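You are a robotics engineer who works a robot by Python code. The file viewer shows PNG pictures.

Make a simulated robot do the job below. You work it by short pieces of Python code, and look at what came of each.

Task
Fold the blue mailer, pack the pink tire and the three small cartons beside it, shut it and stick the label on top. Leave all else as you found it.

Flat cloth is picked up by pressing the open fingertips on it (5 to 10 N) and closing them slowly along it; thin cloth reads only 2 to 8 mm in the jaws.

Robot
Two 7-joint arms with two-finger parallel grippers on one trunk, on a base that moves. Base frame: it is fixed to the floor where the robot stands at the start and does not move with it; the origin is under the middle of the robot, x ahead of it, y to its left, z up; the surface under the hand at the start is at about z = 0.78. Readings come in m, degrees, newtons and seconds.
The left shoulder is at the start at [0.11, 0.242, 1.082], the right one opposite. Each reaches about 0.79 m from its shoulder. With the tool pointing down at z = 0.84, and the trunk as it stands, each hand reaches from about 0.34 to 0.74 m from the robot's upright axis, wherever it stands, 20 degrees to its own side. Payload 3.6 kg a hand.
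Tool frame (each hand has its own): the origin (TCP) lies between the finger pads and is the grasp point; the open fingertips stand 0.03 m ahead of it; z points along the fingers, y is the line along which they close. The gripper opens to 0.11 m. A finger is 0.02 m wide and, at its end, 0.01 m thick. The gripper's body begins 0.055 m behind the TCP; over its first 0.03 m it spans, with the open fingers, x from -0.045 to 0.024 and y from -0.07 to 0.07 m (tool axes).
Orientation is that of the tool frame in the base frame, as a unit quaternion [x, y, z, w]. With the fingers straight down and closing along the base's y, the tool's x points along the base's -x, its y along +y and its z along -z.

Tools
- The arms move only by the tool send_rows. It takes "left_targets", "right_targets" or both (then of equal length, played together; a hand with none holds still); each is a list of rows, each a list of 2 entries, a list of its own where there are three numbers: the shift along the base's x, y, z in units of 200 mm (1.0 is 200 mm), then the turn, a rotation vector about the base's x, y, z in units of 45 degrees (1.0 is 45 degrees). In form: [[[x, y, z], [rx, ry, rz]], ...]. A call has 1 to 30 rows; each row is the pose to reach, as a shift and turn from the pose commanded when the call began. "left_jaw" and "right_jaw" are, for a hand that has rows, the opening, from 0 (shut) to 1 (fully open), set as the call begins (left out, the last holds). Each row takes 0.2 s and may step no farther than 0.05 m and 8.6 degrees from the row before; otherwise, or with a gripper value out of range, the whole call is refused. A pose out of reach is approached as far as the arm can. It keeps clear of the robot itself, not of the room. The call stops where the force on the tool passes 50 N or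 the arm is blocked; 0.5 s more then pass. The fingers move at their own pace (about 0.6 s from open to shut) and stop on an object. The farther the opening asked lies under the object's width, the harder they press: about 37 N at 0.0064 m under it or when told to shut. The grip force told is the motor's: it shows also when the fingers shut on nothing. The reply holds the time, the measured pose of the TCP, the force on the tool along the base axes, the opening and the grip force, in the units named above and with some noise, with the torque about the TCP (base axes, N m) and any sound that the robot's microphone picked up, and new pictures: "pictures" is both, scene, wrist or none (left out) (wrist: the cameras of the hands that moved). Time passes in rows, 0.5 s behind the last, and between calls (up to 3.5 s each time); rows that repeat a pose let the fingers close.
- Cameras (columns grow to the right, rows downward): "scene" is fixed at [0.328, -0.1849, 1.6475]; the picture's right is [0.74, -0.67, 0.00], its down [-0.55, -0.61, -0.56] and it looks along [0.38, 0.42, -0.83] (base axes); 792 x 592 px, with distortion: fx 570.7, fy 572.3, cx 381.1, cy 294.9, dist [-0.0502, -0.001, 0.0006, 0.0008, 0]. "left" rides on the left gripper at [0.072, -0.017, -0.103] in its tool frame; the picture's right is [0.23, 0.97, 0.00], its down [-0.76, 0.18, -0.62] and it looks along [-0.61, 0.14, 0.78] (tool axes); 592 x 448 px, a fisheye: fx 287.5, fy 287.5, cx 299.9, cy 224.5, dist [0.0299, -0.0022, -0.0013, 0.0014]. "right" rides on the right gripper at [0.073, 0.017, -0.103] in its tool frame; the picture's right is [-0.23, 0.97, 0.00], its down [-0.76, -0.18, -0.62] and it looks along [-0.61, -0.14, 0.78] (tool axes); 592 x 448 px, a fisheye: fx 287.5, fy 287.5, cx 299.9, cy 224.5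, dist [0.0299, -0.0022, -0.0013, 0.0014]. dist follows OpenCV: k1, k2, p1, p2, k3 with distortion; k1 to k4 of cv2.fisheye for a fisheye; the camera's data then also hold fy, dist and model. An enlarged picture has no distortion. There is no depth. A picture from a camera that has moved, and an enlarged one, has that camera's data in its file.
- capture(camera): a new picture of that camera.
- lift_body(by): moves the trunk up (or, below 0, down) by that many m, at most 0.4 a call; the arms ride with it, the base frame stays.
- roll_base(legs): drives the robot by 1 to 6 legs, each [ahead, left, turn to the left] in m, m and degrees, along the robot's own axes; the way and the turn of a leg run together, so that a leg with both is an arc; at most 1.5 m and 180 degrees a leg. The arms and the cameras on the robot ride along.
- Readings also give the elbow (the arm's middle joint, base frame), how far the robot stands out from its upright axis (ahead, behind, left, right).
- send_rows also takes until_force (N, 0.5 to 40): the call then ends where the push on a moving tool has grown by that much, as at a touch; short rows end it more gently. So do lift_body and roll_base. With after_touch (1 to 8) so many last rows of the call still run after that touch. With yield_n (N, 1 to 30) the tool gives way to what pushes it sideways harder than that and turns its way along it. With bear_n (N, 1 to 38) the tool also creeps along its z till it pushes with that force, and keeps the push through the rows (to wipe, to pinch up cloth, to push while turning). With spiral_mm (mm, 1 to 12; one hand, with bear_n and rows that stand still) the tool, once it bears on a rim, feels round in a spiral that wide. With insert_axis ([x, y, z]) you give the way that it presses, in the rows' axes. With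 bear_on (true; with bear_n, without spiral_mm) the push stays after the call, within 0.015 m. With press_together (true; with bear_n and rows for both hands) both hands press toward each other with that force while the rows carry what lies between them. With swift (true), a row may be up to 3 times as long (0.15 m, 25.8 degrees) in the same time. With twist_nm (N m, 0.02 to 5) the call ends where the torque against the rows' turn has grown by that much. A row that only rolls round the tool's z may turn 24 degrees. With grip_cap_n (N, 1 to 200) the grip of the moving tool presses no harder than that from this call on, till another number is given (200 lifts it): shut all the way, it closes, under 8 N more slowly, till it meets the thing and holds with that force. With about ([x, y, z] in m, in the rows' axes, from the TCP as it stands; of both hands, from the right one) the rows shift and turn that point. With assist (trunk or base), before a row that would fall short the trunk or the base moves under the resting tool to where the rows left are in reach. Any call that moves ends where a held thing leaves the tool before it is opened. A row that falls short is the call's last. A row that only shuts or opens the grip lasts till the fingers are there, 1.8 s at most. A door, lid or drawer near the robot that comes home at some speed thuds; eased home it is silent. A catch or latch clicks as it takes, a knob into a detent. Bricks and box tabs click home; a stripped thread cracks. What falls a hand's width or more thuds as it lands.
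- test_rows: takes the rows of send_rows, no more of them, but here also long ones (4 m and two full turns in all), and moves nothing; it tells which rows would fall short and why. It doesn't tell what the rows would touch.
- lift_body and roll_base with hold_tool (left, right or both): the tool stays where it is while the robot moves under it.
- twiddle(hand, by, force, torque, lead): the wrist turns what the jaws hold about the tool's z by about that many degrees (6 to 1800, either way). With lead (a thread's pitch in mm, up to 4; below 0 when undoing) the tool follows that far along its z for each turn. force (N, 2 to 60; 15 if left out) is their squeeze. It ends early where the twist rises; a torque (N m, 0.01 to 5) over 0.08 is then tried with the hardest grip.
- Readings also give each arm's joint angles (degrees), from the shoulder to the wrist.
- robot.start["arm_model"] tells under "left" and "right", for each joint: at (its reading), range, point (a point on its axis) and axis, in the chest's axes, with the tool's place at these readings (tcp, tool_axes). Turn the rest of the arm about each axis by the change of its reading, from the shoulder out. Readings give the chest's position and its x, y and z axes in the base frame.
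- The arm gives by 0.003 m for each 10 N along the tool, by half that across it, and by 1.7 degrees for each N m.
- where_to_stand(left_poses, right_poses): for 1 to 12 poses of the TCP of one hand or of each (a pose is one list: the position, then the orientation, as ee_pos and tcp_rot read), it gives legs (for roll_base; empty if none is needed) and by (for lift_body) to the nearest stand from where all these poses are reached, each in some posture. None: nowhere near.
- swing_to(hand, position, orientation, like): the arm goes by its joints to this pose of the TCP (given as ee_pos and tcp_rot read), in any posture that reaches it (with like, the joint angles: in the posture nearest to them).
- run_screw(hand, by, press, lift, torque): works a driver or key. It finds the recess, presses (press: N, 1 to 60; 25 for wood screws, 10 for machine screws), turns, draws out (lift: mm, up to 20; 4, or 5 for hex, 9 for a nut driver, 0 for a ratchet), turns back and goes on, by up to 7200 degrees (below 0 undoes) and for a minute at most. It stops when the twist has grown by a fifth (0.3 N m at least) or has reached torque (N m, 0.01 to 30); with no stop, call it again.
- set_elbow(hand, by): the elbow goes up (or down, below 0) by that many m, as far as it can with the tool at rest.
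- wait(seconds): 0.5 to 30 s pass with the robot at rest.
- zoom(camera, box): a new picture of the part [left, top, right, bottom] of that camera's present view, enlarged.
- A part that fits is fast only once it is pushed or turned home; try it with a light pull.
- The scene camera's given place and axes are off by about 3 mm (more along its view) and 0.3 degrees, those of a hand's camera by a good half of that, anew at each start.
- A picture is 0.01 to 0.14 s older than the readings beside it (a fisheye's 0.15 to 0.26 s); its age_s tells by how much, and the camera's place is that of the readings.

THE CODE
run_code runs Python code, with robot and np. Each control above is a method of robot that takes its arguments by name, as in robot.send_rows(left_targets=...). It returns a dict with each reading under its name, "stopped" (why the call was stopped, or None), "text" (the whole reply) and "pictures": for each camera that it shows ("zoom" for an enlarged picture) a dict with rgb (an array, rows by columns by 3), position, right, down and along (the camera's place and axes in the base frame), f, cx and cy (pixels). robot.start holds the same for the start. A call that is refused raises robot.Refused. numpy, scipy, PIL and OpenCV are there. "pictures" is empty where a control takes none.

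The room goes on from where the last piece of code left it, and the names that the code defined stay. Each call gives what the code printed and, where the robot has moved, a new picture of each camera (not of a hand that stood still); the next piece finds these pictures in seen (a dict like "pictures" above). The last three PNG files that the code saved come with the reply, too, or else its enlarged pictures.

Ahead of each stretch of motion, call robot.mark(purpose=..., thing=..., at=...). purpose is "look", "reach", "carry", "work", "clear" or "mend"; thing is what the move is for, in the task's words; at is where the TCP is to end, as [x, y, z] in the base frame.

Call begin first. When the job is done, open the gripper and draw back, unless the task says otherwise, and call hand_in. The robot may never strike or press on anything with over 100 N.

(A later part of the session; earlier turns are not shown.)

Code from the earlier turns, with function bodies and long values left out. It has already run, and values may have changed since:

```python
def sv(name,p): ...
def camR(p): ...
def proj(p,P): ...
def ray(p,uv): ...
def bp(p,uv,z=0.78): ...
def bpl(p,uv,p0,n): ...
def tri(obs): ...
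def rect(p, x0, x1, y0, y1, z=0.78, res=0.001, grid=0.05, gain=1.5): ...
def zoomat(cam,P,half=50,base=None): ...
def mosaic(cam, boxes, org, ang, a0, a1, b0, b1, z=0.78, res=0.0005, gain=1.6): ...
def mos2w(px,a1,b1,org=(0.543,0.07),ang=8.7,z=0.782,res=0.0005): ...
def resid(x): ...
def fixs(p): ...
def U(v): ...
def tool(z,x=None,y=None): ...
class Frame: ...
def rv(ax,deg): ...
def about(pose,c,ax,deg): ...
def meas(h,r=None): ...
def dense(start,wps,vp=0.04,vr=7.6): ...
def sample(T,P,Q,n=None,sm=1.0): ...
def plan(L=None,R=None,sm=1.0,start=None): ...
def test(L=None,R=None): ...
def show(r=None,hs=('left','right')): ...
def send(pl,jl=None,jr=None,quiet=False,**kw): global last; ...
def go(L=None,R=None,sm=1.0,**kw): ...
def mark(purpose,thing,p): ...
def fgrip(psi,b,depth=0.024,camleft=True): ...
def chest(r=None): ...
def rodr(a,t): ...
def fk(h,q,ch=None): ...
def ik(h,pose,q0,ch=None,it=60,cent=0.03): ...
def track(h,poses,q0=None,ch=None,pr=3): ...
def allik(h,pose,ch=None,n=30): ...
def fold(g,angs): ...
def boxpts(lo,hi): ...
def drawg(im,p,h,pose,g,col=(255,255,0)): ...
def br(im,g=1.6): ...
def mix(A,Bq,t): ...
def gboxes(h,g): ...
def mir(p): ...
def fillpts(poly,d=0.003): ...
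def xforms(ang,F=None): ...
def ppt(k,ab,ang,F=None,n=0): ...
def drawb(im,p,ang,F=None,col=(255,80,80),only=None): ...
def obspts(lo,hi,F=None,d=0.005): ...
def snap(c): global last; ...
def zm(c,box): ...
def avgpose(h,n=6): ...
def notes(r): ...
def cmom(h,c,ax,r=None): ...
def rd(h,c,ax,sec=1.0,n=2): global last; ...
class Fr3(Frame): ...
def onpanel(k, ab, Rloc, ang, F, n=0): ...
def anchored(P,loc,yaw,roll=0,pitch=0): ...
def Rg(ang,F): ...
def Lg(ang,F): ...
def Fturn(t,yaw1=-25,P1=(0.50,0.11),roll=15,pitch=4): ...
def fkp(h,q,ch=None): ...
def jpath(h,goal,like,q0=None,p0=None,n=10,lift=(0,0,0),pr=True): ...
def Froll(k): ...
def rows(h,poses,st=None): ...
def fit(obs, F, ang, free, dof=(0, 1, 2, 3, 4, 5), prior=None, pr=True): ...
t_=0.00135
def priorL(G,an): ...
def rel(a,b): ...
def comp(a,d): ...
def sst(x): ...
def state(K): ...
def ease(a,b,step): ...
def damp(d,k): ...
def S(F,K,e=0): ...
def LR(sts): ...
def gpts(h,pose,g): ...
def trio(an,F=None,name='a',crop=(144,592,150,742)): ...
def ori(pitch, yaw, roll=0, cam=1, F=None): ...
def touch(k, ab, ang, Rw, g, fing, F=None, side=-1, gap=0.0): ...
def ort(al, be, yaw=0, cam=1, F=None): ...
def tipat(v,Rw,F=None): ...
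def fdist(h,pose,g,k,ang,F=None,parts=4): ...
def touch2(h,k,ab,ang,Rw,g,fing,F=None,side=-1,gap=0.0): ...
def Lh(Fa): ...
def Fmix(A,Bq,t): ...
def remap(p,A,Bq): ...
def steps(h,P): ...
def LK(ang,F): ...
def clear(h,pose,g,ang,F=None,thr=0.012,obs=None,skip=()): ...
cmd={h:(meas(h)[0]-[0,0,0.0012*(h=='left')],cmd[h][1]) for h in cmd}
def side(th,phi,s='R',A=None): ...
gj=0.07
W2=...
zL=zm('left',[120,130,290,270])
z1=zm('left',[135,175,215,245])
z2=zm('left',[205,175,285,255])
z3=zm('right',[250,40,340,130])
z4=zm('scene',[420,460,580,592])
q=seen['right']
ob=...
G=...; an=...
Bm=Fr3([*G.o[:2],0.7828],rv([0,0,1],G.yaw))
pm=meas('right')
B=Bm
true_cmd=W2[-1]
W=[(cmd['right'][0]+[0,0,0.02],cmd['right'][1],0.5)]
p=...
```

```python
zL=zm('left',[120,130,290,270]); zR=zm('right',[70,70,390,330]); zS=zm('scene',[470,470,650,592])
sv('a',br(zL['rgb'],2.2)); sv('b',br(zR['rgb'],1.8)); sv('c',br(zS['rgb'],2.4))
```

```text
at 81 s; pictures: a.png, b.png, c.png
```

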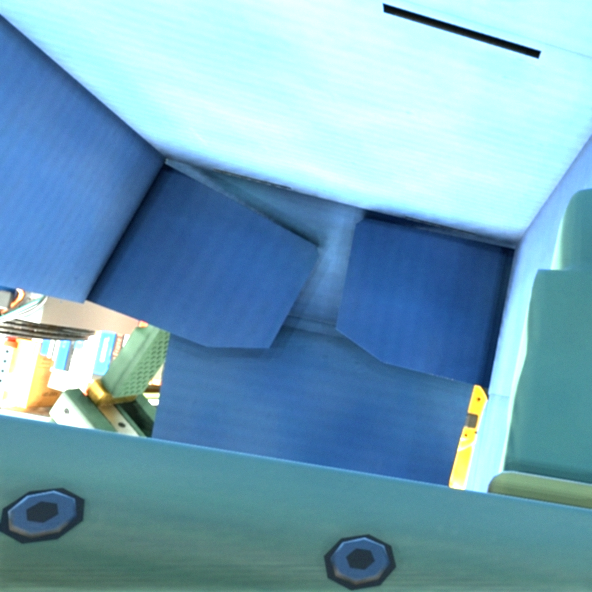

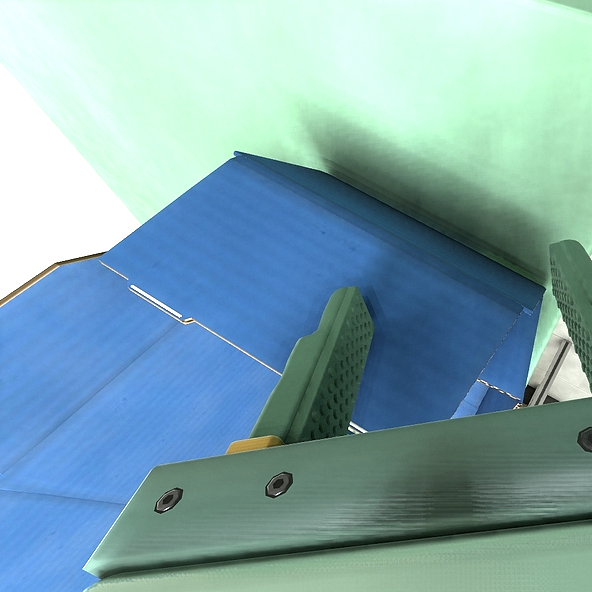

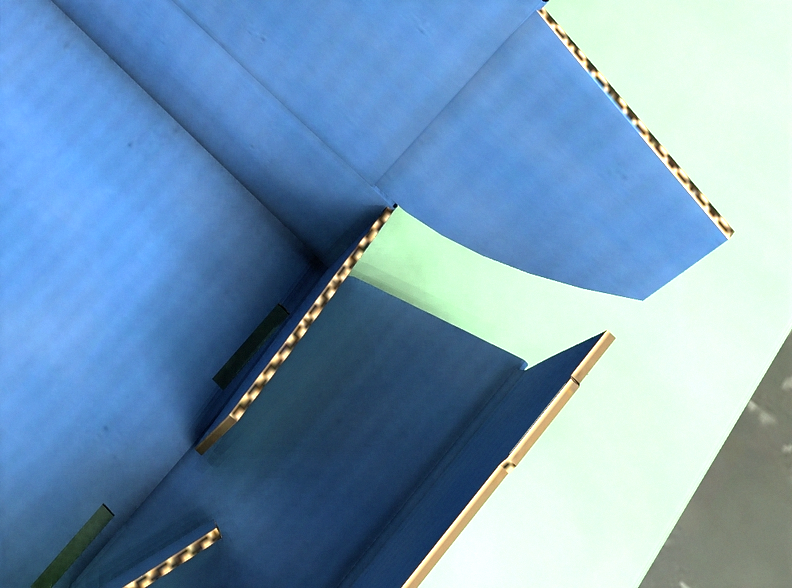

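```python
p=fixs(seen['scene'])
ob=[(zS,'iR',(.078,-.286),(611,333)),(zS,'oR',(.0852,-.2038,t_),(526,364)),(zS,'K',(.162,-.123),(395,206)),(zS,'dR',(.296,-.1835),(731,236)),(zS,'base',(.0443,-.1193,t_),(251,347)),(zS,'eFR',(-.1435,-.2025),(218,531)),
(zR,'oR',(.0852,-.2038),(237,153)),(zR,'iR',(.078,-.286),(101,262)),(zR,'base',(-.0843,-.1255,-t_),(545,291)),(zR,'base',(.0843,-.1255,-t_),(326,171)),
(zL,'base',(-.0843,-.124),(165,160)),(zL,'eFR',(-.0905,-.2025),(318,252)),(zL,'eFR',(-.1435,-.2025),(270,348)),(zL,'F',(-.1617,-.123),(84,302)),(zL,'eKR',(.1435,-.2025),(336,328)),(zL,'base',(.0443,.1193,t_),(459,30),.002),
(p,'iL',(.078,.286),(349,353),.003),(p,'iL',(-.078,.286),(286,405),.002),(p,'base',(.0443,.1193),(410,428),.002),(p,'eFL',(-.1435,.2025),(303,439),.002)]
G,an=fit(ob,B,side(50,40),['F','K','oR','sR','iR','eFR','eKR'],prior=lambda G,an:[(an['sR']-an['iR'])/10,(G.o[2]-.7825)/.002])
B=Fr3([*G.o[:2],0.7825],rv([0,0,1],G.yaw)); A1=dict(an); cmd['right']=(meas('right')[0],cmd['right'][1])
pm=meas('right'); print('pusher',B.inv(pm[0]+pm[1].apply([0,-.04,.03])),clear('right',pm,gj,A1))
```

```text
o [ 0.5425 -0.0812  0.7831] ypr [ 0.7 -0.5  0.7] {'F': 75.5, 'K': 88.5, 'eKR': 84.6, 'lid': 0.0, 'eFR': 76.0, 'oR': 46.7, 'sR': 22.6, 'iR': 20.4} res [0.8 0.3 0.9 0.9 1.  0.9 1.8 1.4 3.7 2.9 2.2 0.6 1.6 2.  0.8 1.5 4.5 2.2 1.7 0.2]
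pusher [-0.0269 -0.1929  0.1085] {'iR': 'tip- 2'}
at 81 s; pictures: none, as the robot has not moved
```

```python
def pushpose(th,ph,d,o,g_,aa=-0.027,A=None): return touch2('right','iR',(aa,-0.2103-d),side(th,ph,A=A),o,g_,-1)
def fing(p,g_,s): return B.inv(p[0]+p[1].apply([0,s*(g_/2+.005),.03]))
gA=0.098
WA=[pushpose(th,ph,d,ort(al,be,yw),gA) for th,ph,d,al,be,yw in((52,45,0.042,-16,33,-74),(68,50,0.04,-20,32,-80),(80,54,0.038,-22,32,-80),(90,58,0.037,-22,32,-80))]
for p,(th,ph) in zip(WA,((52,45),(68,50),(80,54),(90,58))): print(fing(p,gA,-1),fing(p,gA,1),clear('right',p,gA,dict(side(th,ph),eFR=max(76,th)),thr=.02))
AF=dict(A1,F=88,eFR=90,eKR=90)
for gB in (0.074,0.070,0.066):
    p=pushpose(90,72,0.038,ort(-22,32,-80),gB,A=AF); print(gB,fing(p,gB,-1),fing(p,gB,1),clear('right',p,gB,side(90,72,A=AF),thr=.02))
gB=0.070
WC=[pushpose(90,ph,d,ort(-22,32,-80),gB,A=AF) for ph,d in((72,.038),(90,.038),(105,.038),(122,.039))]
for p,ph in zip(WC,(72,90,105,122)): print(fing(p,gB,-1),fing(p,gB,1),clear('right',p,gB,side(90,ph,A=AF),thr=.02))
r=test(R=WA+WC); track('right',WA+WC,pr=1)
```

```text
[-0.027  -0.1808  0.1109] [-0.1141 -0.2058  0.0521] {'iR': 'tip- 1'}
[-0.027  -0.1429  0.1182] [-0.1172 -0.1588  0.061 ] {'iR': 'tip- 1'}
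[-0.027  -0.1151  0.1148] [-0.1172 -0.131   0.0576] {'F': 'tip+ 14', 'eFR': 'tip+ 14', 'iR': 'tip- 1'}
[-0.027  -0.0933  0.1074] [-0.1172 -0.1092  0.0501] {'F': 'tip+ 12', 'eFR': 'tip+ 13', 'iR': 'tip- 1'}
0.074 [-0.027  -0.0867  0.0988] [-0.0972 -0.0991  0.0543] {'F': 'tip+ 3', 'eFR': 'tip+ 13', 'oR': 'tip+ 16', 'iR': 'tip- 1'}
0.07 [-0.027  -0.0867  0.0988] [-0.0938 -0.0985  0.0565] {'F': 'tip+ 0', 'eFR': 'tip+ 11', 'oR': 'tip+ 14', 'sR': 'tip+ 17', 'iR': 'tip- 1'}
0.066 [-0.027  -0.0867  0.099 ] [-0.0905 -0.0979  0.0587] {'F': 'tip+ -2', 'eFR': 'tip+ 8', 'oR': 'tip+ 11', 'sR': 'tip+ 14', 'iR': 'tip- 1'}
[-0.027  -0.0867  0.0988] [-0.0938 -0.0985  0.0565] {'F': 'tip+ 0', 'eFR': 'tip+ 11', 'oR': 'tip+ 14', 'sR': 'tip+ 17', 'iR': 'tip- 1'}
[-0.027  -0.0829  0.0896] [-0.0938 -0.0947  0.0472] {'F': 'tip+ 1', 'eFR': 'tip+ 13', 'oR': 'tip+ 16', 'iR': 'tip- 1'}
[-0.027  -0.0812  0.0813] [-0.0938 -0.093   0.0389] {'F': 'tip+ 1', 'eFR': 'tip+ 15', 'oR': 'tip+ 17', 'iR': 'tip- 1'}
[-0.027  -0.0808  0.0702] [-0.0938 -0.0926  0.0278] {'F': 'tip+ 2', 'eFR': 'tip+ 15', 'oR': 'tip+ 17', 'sR': 'tip- 17', 'iR': 'tip- 1'}
right hand would fall short: row 4 (row 4: joint 4 at its end (1 is at the shoulder); short by 0.012 m and 0.0 degrees; another posture of the arm reaches the last pose; with assist the robot looks for a place from which the rows are in reach)
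0 [-11.  46.  15. 139.  91. -93. -55.] err 0.000 elb [ 0.13 -0.47  0.95] wr [ 0.38 -0.37  1.04]
1 [ -5.  48.   5. 143.  86. -91. -41.] err 0.003 elb [ 0.15 -0.48  0.95] wr [ 0.38 -0.33  1.05]
2 [ -0.  48.  -3. 143.  83. -90. -39.] err 0.005 elb [ 0.17 -0.47  0.94] wr [ 0.39 -0.31  1.04]
3 [  3.  46. -10. 143.  78. -91. -35.] err 0.006 elb [ 0.18 -0.46  0.93] wr [ 0.39 -0.29  1.03]
4 [  7.  44. -13. 143.  76. -93. -33.] err 0.000 elb [ 0.19 -0.46  0.93] wr [ 0.39 -0.28  1.03]
5 [  6.  43. -15. 142.  74. -92. -34.] err 0.000 elb [ 0.19 -0.45  0.92] wr [ 0.39 -0.27  1.02]
6 [  5.  43. -15. 141.  72. -90. -35.] err 0.000 elb [ 0.19 -0.45  0.92] wr [ 0.39 -0.27  1.02]
7 [  4.  42. -16. 140.  70. -88. -37.] err 0.000 elb [ 0.18 -0.44  0.92] wr [ 0.39 -0.27  1.  ]
at 81 s; pictures: scene
```

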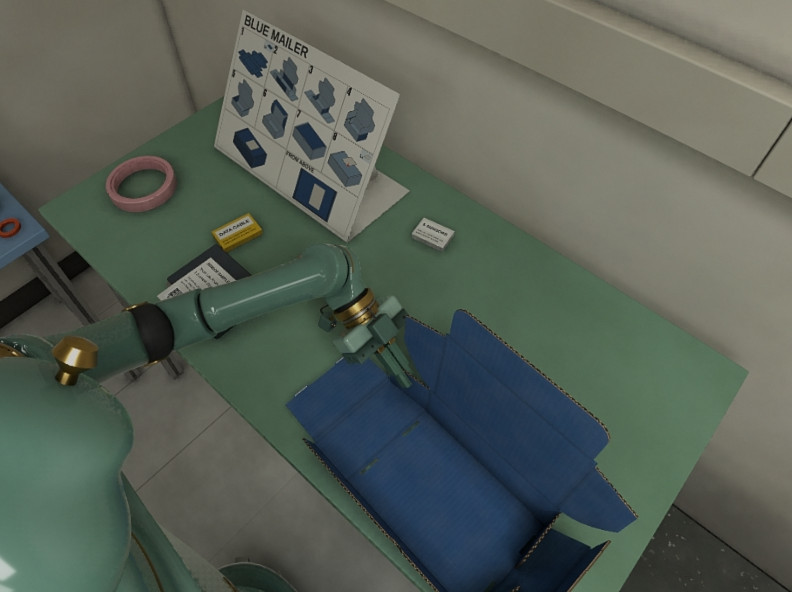

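```python
oP=ort(-36,32,-80)
WA=[pushpose(th,ph,d,o,gA) for th,ph,d,o in((52,45,0.042,ort(-20,33,-74)),(68,50,0.04,ort(-32,32,-80)),(80,54,0.038,oP),(90,58,0.037,oP))]
for p,(th,ph) in zip(WA,((52,45),(68,50),(80,54),(90,58))): print(fing(p,gA,-1),fing(p,gA,1),clear('right',p,gA,dict(side(th,ph),eFR=max(76,th)),thr=.02))
gB=0.071
WC=[pushpose(90,ph,d,oP,gB,A=AF) for ph,d in((72,.038),(90,.038),(105,.038),(122,.039))]
for p,ph in zip(WC,(72,90,105,122)): print(fing(p,gB,-1),fing(p,gB,1),clear('right',p,gB,side(90,ph,A=AF),thr=.02))
WD=[pushpose(90,124,.039,o,0.09,A=AF) for o in(ort(-22,18,-65),ort(-8,8,-40),ort(2,2,-15),ort(6,0,0))]
for p in WD: print(fing(p,.09,-1),fing(p,.09,1),clear('right',p,.09,side(90,124,A=AF),thr=.02))
r=test(R=WA+WC+WD)
```

```text
[-0.027  -0.1805  0.1109] [-0.1141 -0.2054  0.0521] {'iR': 'tip- 1'}
[-0.027  -0.1414  0.1174] [-0.1172 -0.1573  0.0602] {'iR': 'tip- 1'}
[-0.027  -0.1135  0.1133] [-0.1172 -0.1294  0.0561] {'F': 'tip+ 14', 'eFR': 'tip+ 14', 'iR': 'tip- 1'}
[-0.027  -0.0928  0.1064] [-0.1172 -0.1087  0.0492] {'F': 'tip+ 12', 'eFR': 'tip+ 13', 'iR': 'tip- 1'}
[-0.027  -0.0874  0.101 ] [-0.0946 -0.0993  0.0581] {'F': 'tip+ 0', 'eFR': 'tip+ 7', 'oR': 'tip+ 9', 'sR': 'tip+ 14', 'iR': 'tip- 1'}
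[-0.027  -0.0829  0.0916] [-0.0946 -0.0948  0.0486] {'F': 'tip+ 1', 'eFR': 'tip+ 9', 'oR': 'tip+ 11', 'sR': 'tip+ 18', 'iR': 'tip- 1'}
[-0.027  -0.081   0.0823] [-0.0946 -0.0929  0.0394] {'F': 'tip+ 1', 'eFR': 'tip+ 10', 'oR': 'tip+ 12', 'sR': 'tip- 17', 'iR': 'tip- 1'}
[-0.027  -0.0804  0.0709] [-0.0946 -0.0923  0.028 ] {'F': 'tip+ 1', 'eFR': 'tip+ 11', 'oR': 'tip+ 12', 'sR': 'fin- 10', 'iR': 'tip- 1'}
[-0.027  -0.0813  0.0686] [-0.1132 -0.1215  0.0377] {'F': 'tip+ 19', 'eFR': 'tip+ 19', 'oR': 'tip+ 19', 'sR': 'tip- 17', 'iR': 'tip- 1'}
[-0.027  -0.0833  0.0656] [-0.0907 -0.1592  0.0517] {'iR': 'tip- 1'}
[-0.027  -0.0846  0.0637] [-0.0529 -0.1812  0.0602] {'iR': 'tip- 1'}
[-0.027  -0.085   0.0631] [-0.027  -0.185   0.0631] {'iR': 'tip- 1'}
every row is in reach
at 81 s; pictures: scene
```

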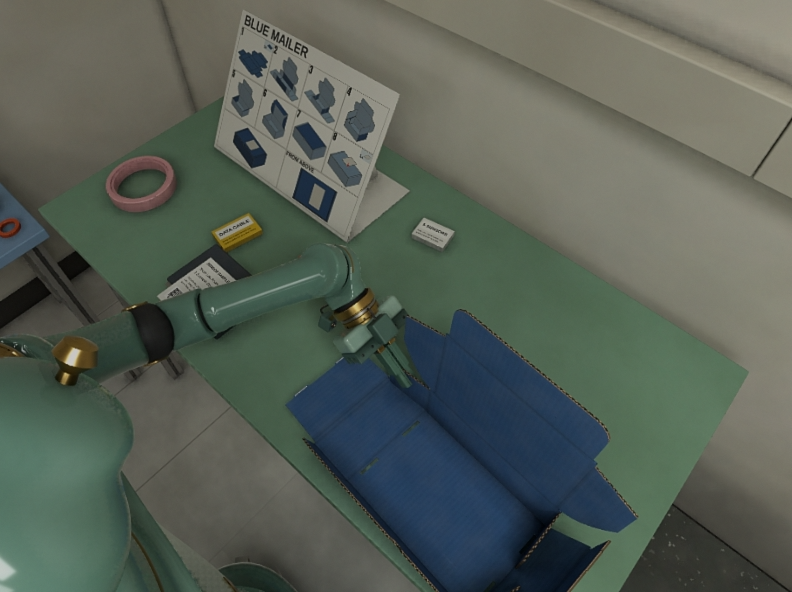

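```python
mark('work','blue mailer, right side wall',WA[-1])
r=go(R=[(*p,0.45) for p in WA],jr=gA); show(hs=['left'])
def lookR(A):
    global zL,zR,zS
    zL=zm('left',[120,130,290,270]); zR=snap('right'); zS=zm('scene',[400,440,620,592])
    sv('a',np.hstack([br(zL['rgb'],2.0),drawb(br(zL['rgb'],2.0),zL,A)])); sv('b',np.hstack([br(zR['rgb'],1.4),drawb(br(zR['rgb'],1.4),zR,A)])); sv('c',br(zS['rgb'],2.2))
lookR(dict(side(90,58),eFR=90,eKR=90))
```

```text
right tcp [ 0.4642 -0.2036  0.8791] tipB [-0.0702 -0.1017  0.0761] F_B [-0.8 -2.6  1.6] M_B [ 0.02 -0.1  -0.11] gap 0.0977 err mm [ 1.9 -1.1 -1.8] deg 0.3 q [-2.4, 39.1, 1.9, 135.5, 95.7, -89.0, -54.7]
left tcp [0.6218 0.1038 0.8489] tipB [0.083  0.161  0.0472] F_B [0.3 1.3 4.5] M_B [0.11 0.06 0.  ] gap 0.0021 err mm [-0.6  1.2  4.1] deg 0.2 q [42.5, 27.3, -32.7, 88.7, 107.3, -89.1, -29.7]
at 84 s; pictures: scene, right, a.png, b.png, c.png
```

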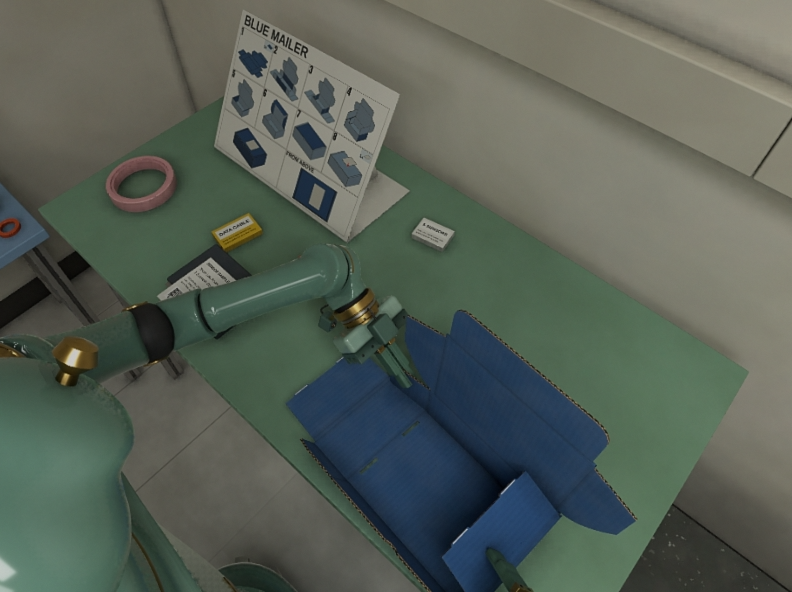

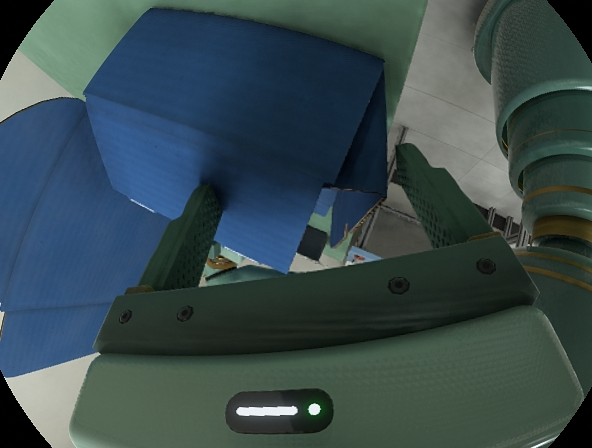

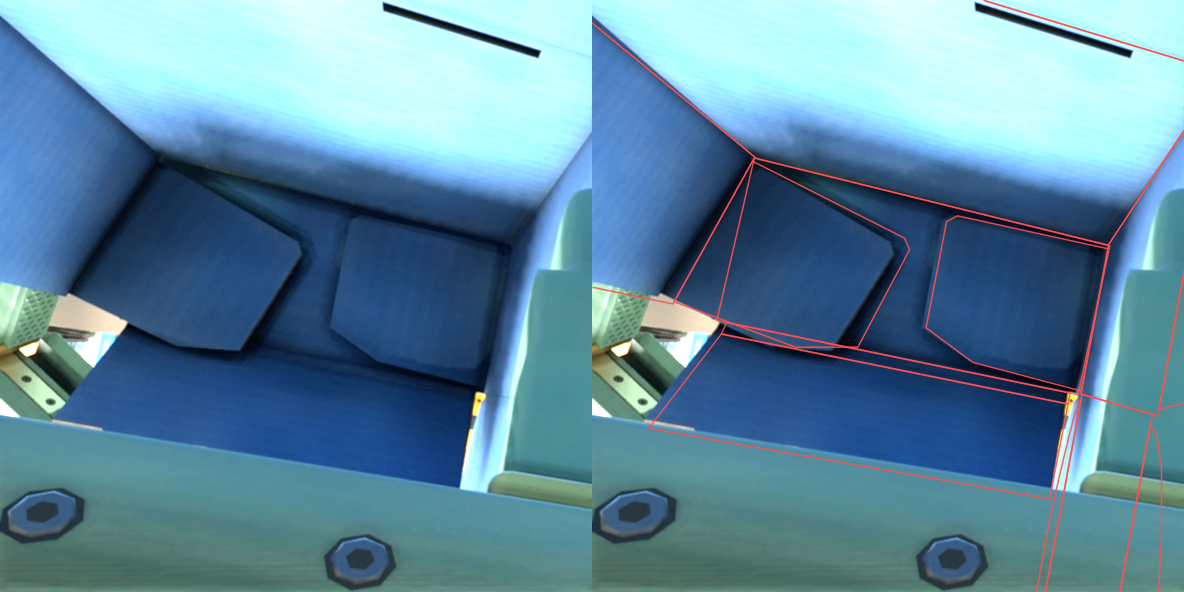

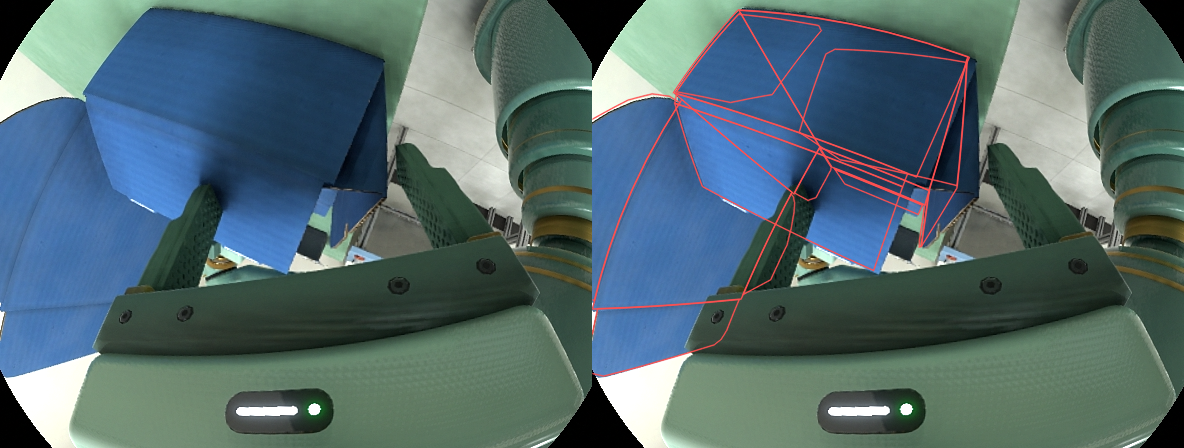

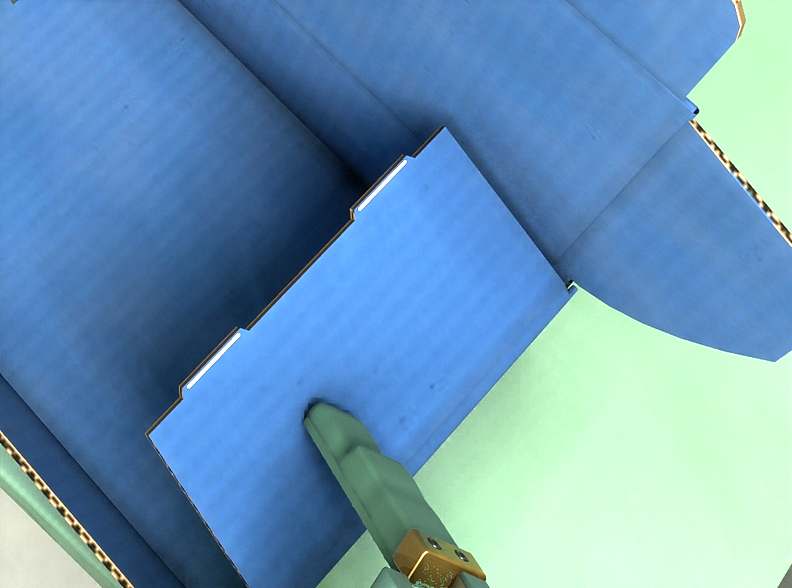

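```python
gB=0.074
WC=[pushpose(90,ph,d,oP,gB,A=AF) for ph,d in((66,.038),(90,.038),(105,.038),(122,.039))]
mark('work','blue mailer, front wall',WC[0])
r=send({'right':[WC[0],WC[0]]},jr=gB); show(hs=['left'])
lookR(side(90,66,A=AF))
```

```text
right tcp [ 0.4722 -0.1968  0.8813] tipB [-0.062  -0.095   0.0783] F_B [ 0.3 -2.9  1.4] M_B [-0.03 -0.08 -0.09] gap 0.0735 err mm [-0.1  0.4 -3.3] deg 0.4 q [0.5, 39.0, -0.4, 134.7, 95.0, -89.3, -53.0]
left tcp [0.6221 0.1047 0.8491] tipB [0.0834 0.1619 0.0473] F_B [1.1 2.2 5.1] M_B [ 0.11  0.01 -0.01] gap 0.0021 err mm [-0.3  2.1  4.3] deg 0.2 q [42.5, 27.4, -32.6, 88.8, 107.3, -89.1, -29.7]
at 84 s; pictures: scene, right, a.png, b.png, c.png
```

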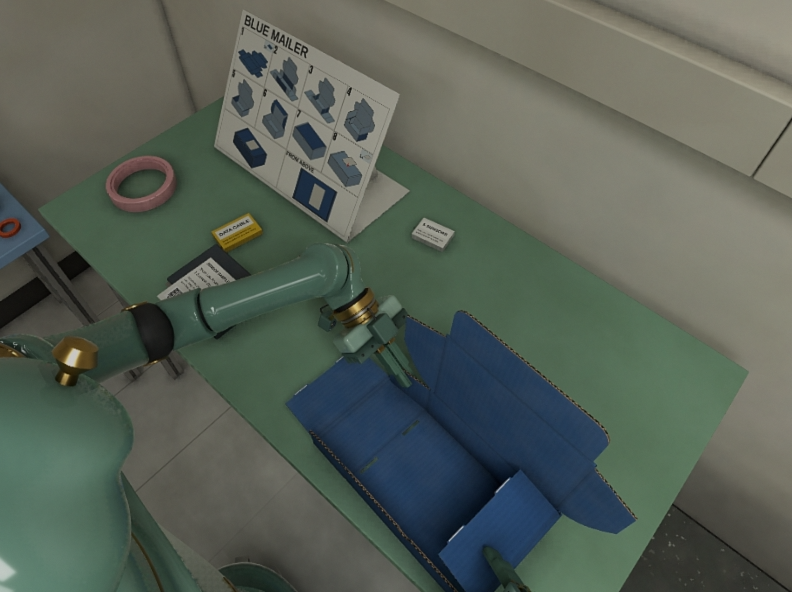

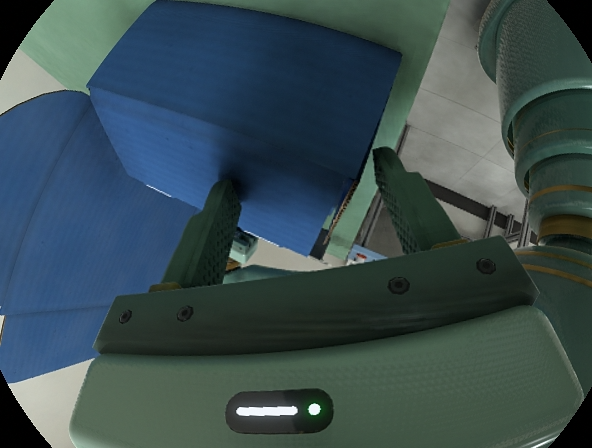

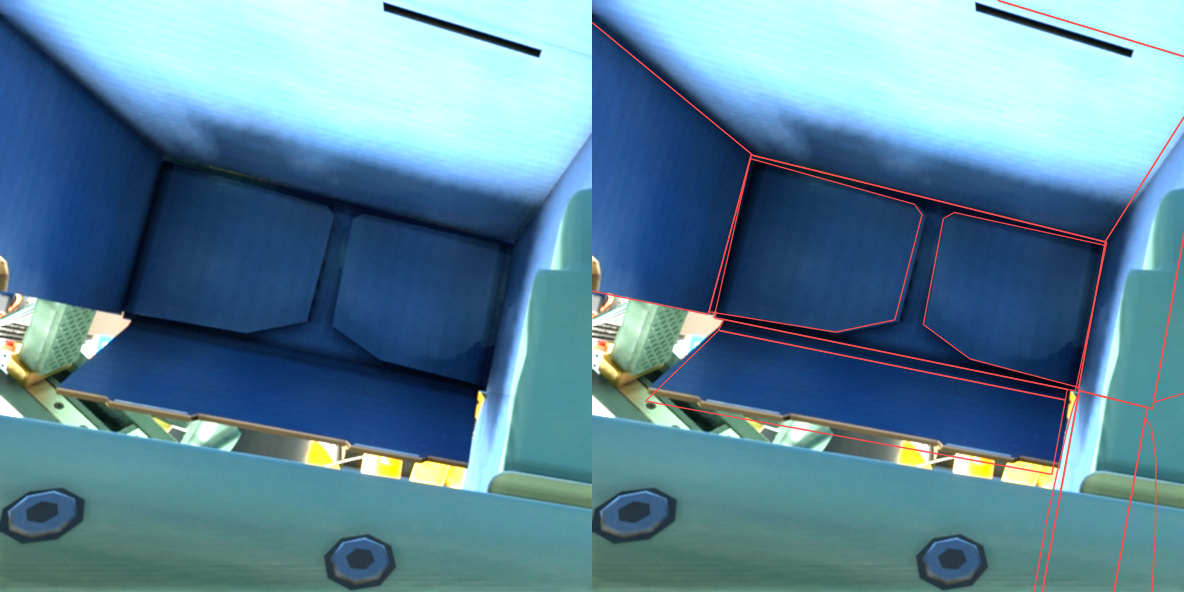

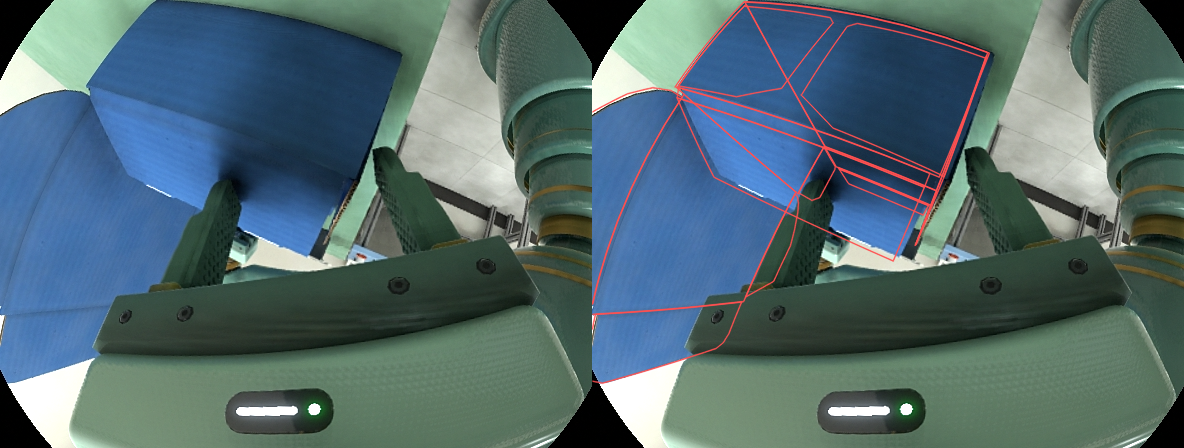

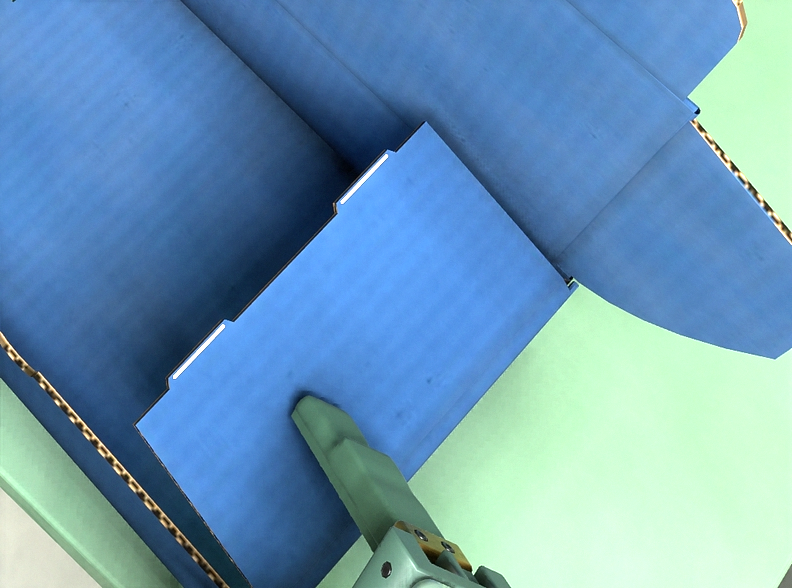

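```python
mark('work','blue mailer, right inner wall',WC[-1])
r=go(R=[(*p,0.25) for p in WC[1:]],until_force=10); show(hs=['left'])
lookR(side(90,126,A=AF))
```

```text
right tcp [ 0.4712 -0.1876  0.8523] tipB [-0.0629 -0.0858  0.0493] F_B [-1.3  0.2  3.1] M_B [ 0.04 -0.12 -0.02] gap 0.0736 err mm [-0.9  0.7  0.5] deg 0.3 q [-1.3, 34.4, -2.5, 132.0, 90.2, -88.3, -57.9]
left tcp [0.6223 0.1033 0.8482] tipB [0.0836 0.1606 0.0464] F_B [1.7 1.4 4.9] M_B [ 0.17 -0.06  0.03] gap 0.0021 err mm [-0.1  0.7  3.4] deg 0.3 q [42.6, 27.4, -32.7, 88.9, 107.1, -89.1, -29.5]
at 86 s; pictures: scene, right, a.png, b.png, c.png
```

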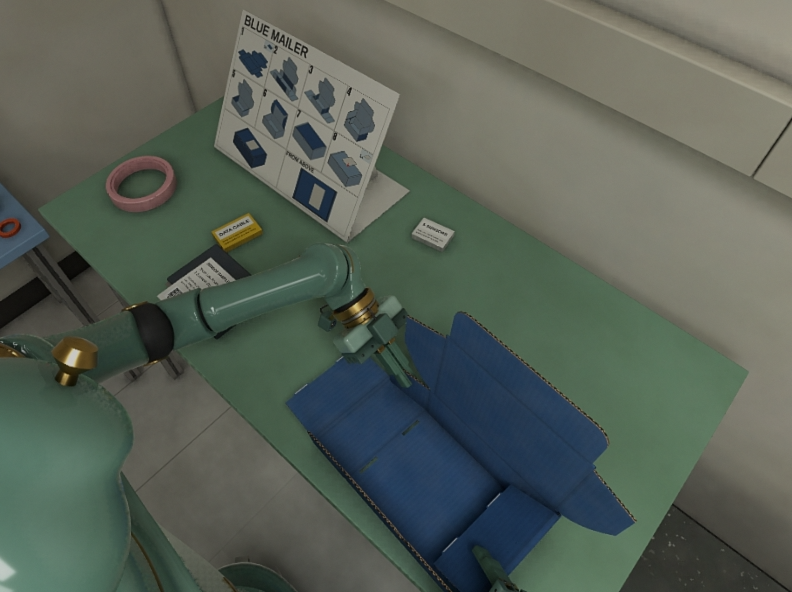

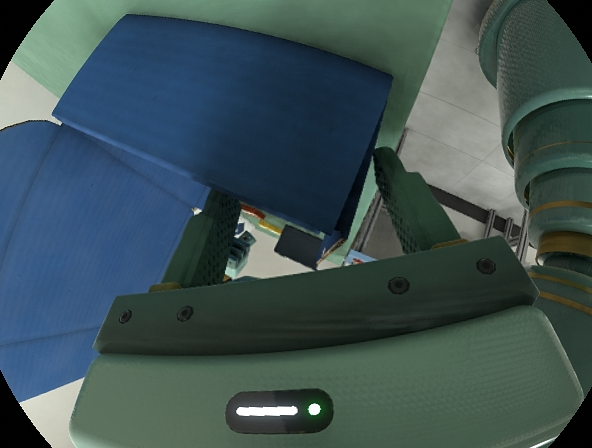

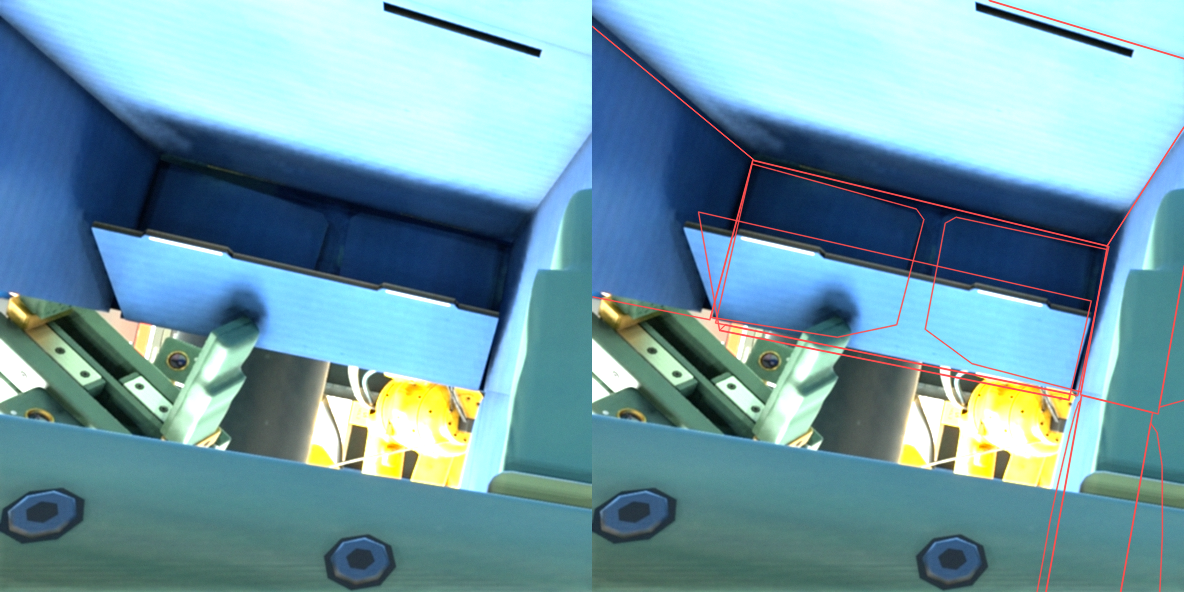

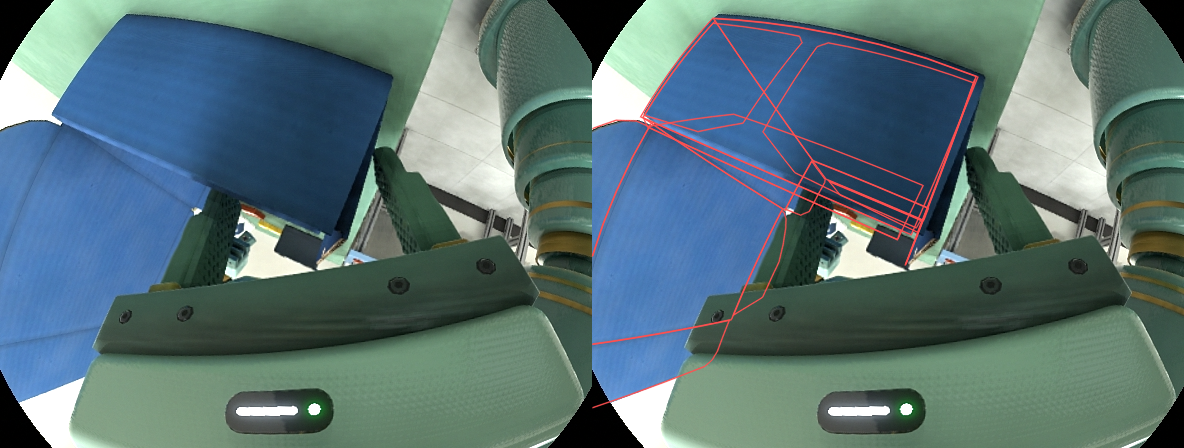

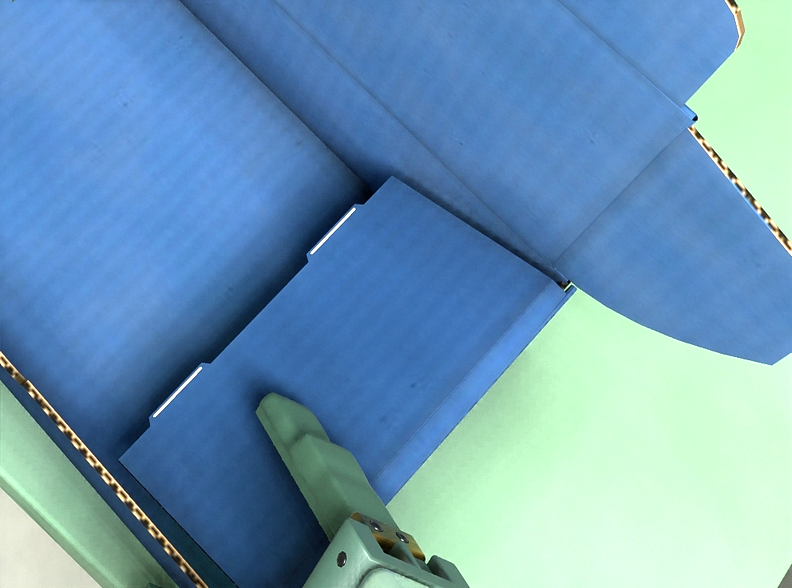

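```python
gD=0.088
WD=[pushpose(90,ph,d,o,gD,A=AF) for ph,d,o in((122,.040,ort(-26,20,-70)),(124,.041,ort(-12,9,-48)),(128,.044,ort(-2,3,-22)),(136,.055,ort(4,0,-4)))]+[tipat((-0.027,-0.1255,0.026),ort(5,0,0))]
pl=plan(R=[(*p,0.85) for p in WD[:4]]+[(*WD[4],0.3)])
print([clear('right',p,gD,side(90,124,A=dict(AF,F=83)),thr=.012,skip=('iR',)) for p in pl['right']]); print([fing(p,gD,-1) for p in WD])
test(R=pl['right'])
r=send(pl,jr=gD); show(hs=['left'])
lookR(side(90,146,A=AF))
```

```text
[{'F': 'tip+ 9'}, {}, {}, {}, {}, {}, {}, {}, {}, {}, {}, {}, {}, {}, {}, {}, {}]
[array([-0.027 , -0.0801,  0.0695]), array([-0.027 , -0.0805,  0.0663]), array([-0.027 , -0.0815,  0.0586]), array([-0.027 , -0.0777,  0.0446]), array([-0.027 , -0.0765,  0.026 ])]
every row is in reach
right tcp [ 0.515  -0.2073  0.8361] tipB [-0.0264 -0.1256  0.0237] F_B [1.6 1.1 1.7] M_B [ 0.1   0.06 -0.05] gap 0.088 err mm [ 0.5 -0.2 -2.3] deg 0.4 q [39.9, 39.3, -42.3, 121.4, 99.4, -136.5, -75.1]
left tcp [0.6222 0.1032 0.8481] tipB [0.0834 0.1604 0.0464] F_B [0.4 0.5 6.2] M_B [0.18 0.07 0.01] gap 0.0021 err mm [-0.2  0.6  3.3] deg 0.2 q [42.6, 27.4, -32.7, 88.8, 107.3, -89.1, -29.5]
at 90 s; pictures: scene, right, a.png, b.png, c.png
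```

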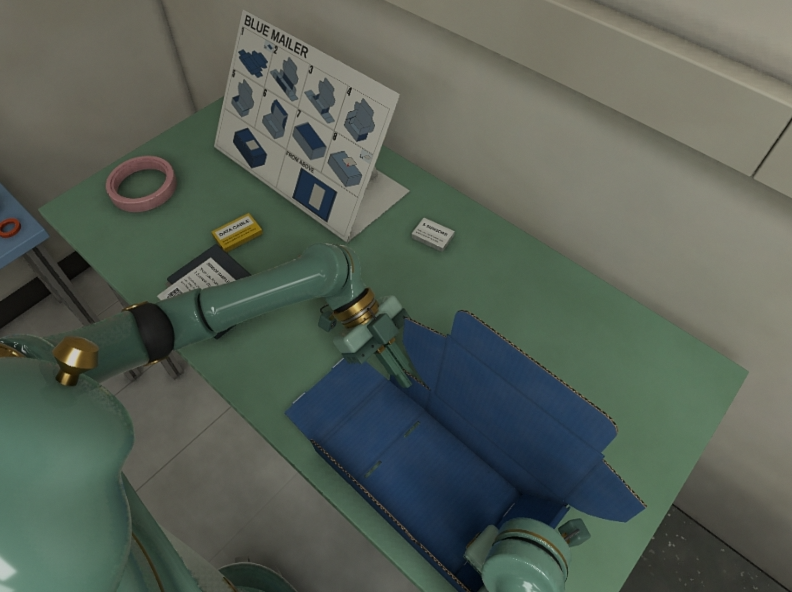

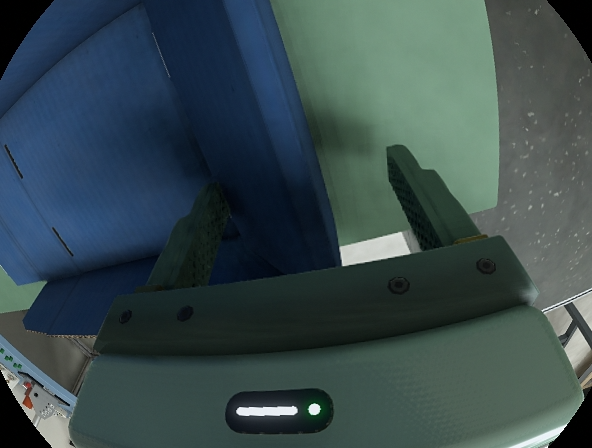

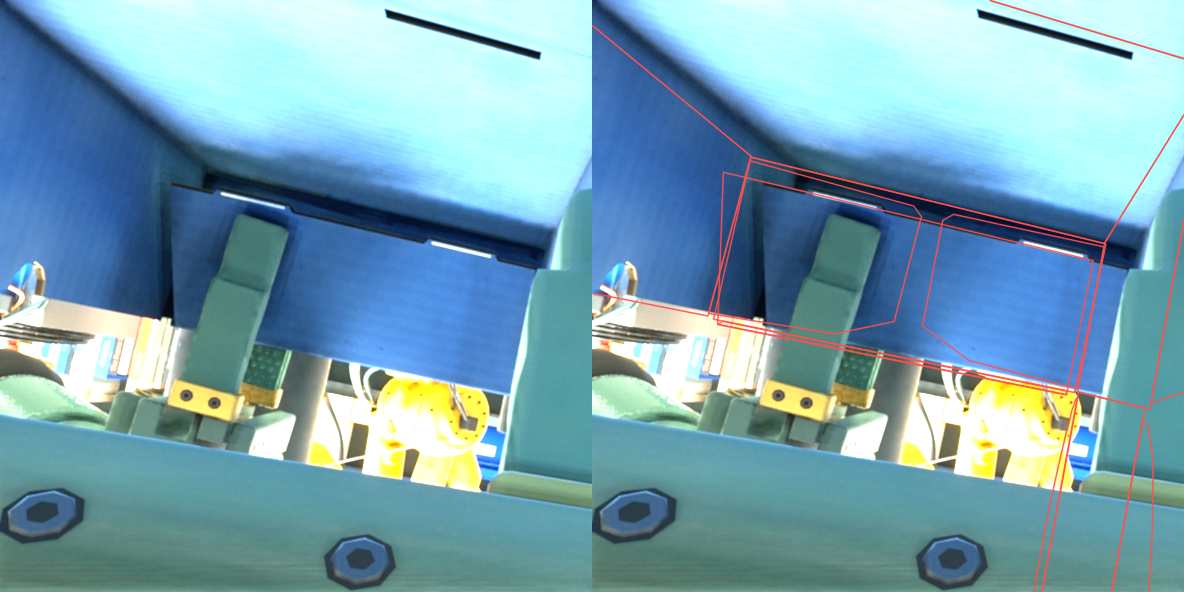

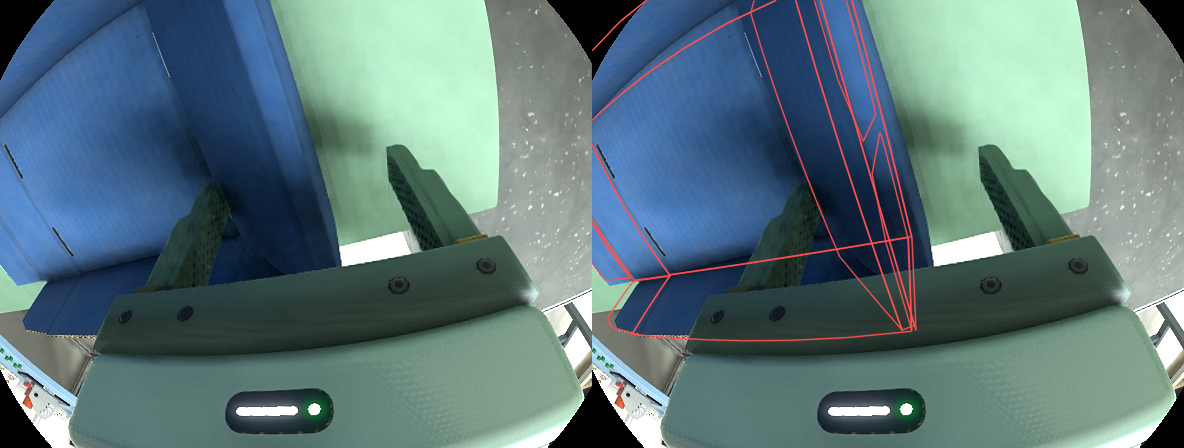

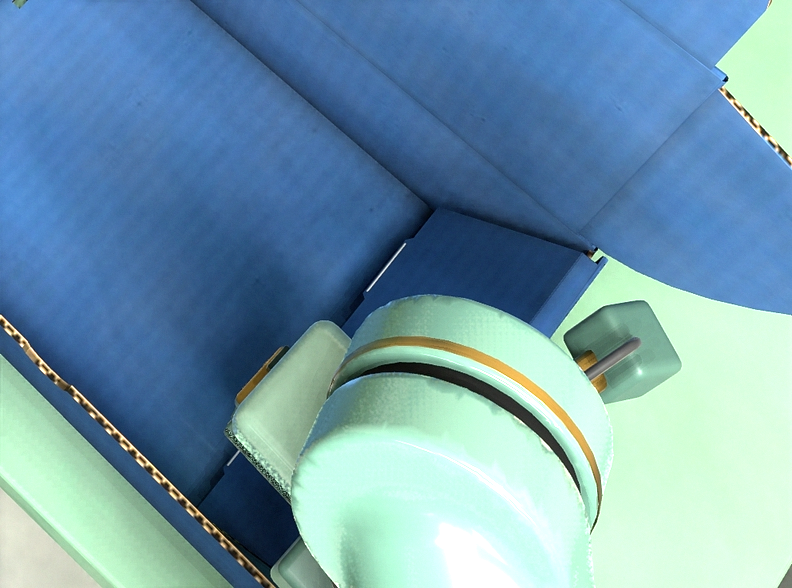

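```python
q=zR; p=fixs(seen['scene'])
ob=[(zS,'K',(.162,-.123),(595,249)),(zS,'oR',(.0852,-.2038),(604,259)),(zS,'iR',(.078,-.286,-t_),(437,208)),(zS,'lid',(.3272,-.115),(722,78)),
(q,'base',(.0443,.1193,t_),(13.5,162)),(q,'base',(-.0443,.1193,t_),(63,242)),(q,'eFL',(-.1435,.2025),(25,330)),
(zL,'base',(-.0843,-.124),(207,174)),(zL,'iR',(-.078,-.286,-t_),(172,184)),(zL,'F',(-.1617,-.123),(162,319)),(zL,'base',(.0443,.1193,t_),(461,36),.002),
(p,'iL',(.078,.286),(351,355),.003),(p,'iL',(-.078,.286),(285,412),.002),(p,'base',(.0443,.1193),(413,429),.002),(p,'base',(-.0443,.1193),(372,470),.002)]
G,an=fit(ob,B,side(90,146,A=AF),['F','K','oR','sR','iR'],prior=lambda G,an:[(an['sR']-an['iR'])/10,(G.o[2]-.7825)/.002])
B=Fr3([*G.o[:2],0.7825],rv([0,0,1],G.yaw)); show()
```

```text
o [ 0.5515 -0.0849  0.7799] ypr [5.1 1.  2.2] {'F': 81.7, 'K': 90.2, 'eKR': 90.0, 'lid': 0.0, 'eFR': 90.0, 'oR': 90.0, 'sR': 78.3, 'iR': 63.7} res [0.7 3.5 1.5 3.5 0.9 2.4 4.3 2.5 2.2 2.9 2.5 0.7 3.3 2.5 0.7]
left tcp [0.6222 0.1032 0.8481] tipB [0.0868 0.158  0.0464] F_B [0.4 0.5 6.2] M_B [0.19 0.05 0.01] gap 0.0021 err mm [-0.2  0.6  3.3] deg 0.2 q [42.6, 27.4, -32.7, 88.8, 107.3, -89.1, -29.5]
right tcp [ 0.515  -0.2073  0.8361] tipB [-0.0446 -0.1187  0.0237] F_B [1.7 1.  1.7] M_B [ 0.1   0.05 -0.05] gap 0.088 err mm [ 0.5 -0.2 -2.3] deg 0.4 q [39.9, 39.3, -42.3, 121.4, 99.4, -136.5, -75.1]
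at 90 s; pictures: none, as the robot has not moved
```

```python
G,an=fit(ob,B,side(90,146,A=AF),['F','K','oR','sR','iR'],dof=(0,1,5),prior=lambda G,an:[(an['sR']-an['iR'])/10])
B=Fr3([*G.o[:2],0.7825],rv([0,0,1],G.yaw)); cmd['right']=(meas('right')[0],cmd['right'][1]); show(hs=['right'])
aa=B.inv(meas('right')[0]+meas('right')[1].apply([0,0,.03]))[0]
cl=tipat((aa,-0.1222,0.019),ort(5,0,0))
mark('work','blue mailer, right inner wall',cl)
r=send({'right':[cl]*6},jr=0.0,grip_cap_n=25); show(hs=['left']); print(r['right_gripper_force'])
lookR(side(90,180,A=AF))
```

```text
o [ 0.5513 -0.0859  0.7825] ypr [4.9 0.  0. ] {'F': 84.3, 'K': 88.9, 'eKR': 90.0, 'lid': 0.0, 'eFR': 90.0, 'oR': 90.6, 'sR': 79.4, 'iR': 62.8} res [2.  3.4 2.5 1.3 1.7 1.1 7.6 1.1 2.3 4.  2.4 0.5 4.  2.1 1.2]
right tcp [ 0.515  -0.2073  0.8361] tipB [-0.0438 -0.1179  0.0237] F_B [1.7 1.  1.7] M_B [ 0.1   0.05 -0.05] gap 0.088 err mm [0. 0. 0.] deg 0.4 q [39.9, 39.3, -42.3, 121.4, 99.4, -136.5, -75.1]
right tcp [ 0.5155 -0.2127  0.8321] tipB [-0.0439 -0.123   0.0197] F_B [-0.8 -2.2  0.1] M_B [ 0.41 -0.17  0.12] gap 0.0274 err mm [ 0.  -1.1  0.7] deg 0.5 q [38.1, 39.5, -40.6, 120.9, 97.9, -135.0, -82.2]
left tcp [0.6222 0.1028 0.8477] tipB [0.0865 0.1587 0.0461] F_B [0.4 1.6 3. ] M_B [-0.21  0.07  0.03] gap 0.0021 err mm [-0.2  0.2  2.9] deg 0.5 q [42.4, 27.3, -32.5, 88.7, 107.4, -88.9, -29.9]
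17.8
at 93 s; pictures: scene, right, a.png, b.png, c.png
```

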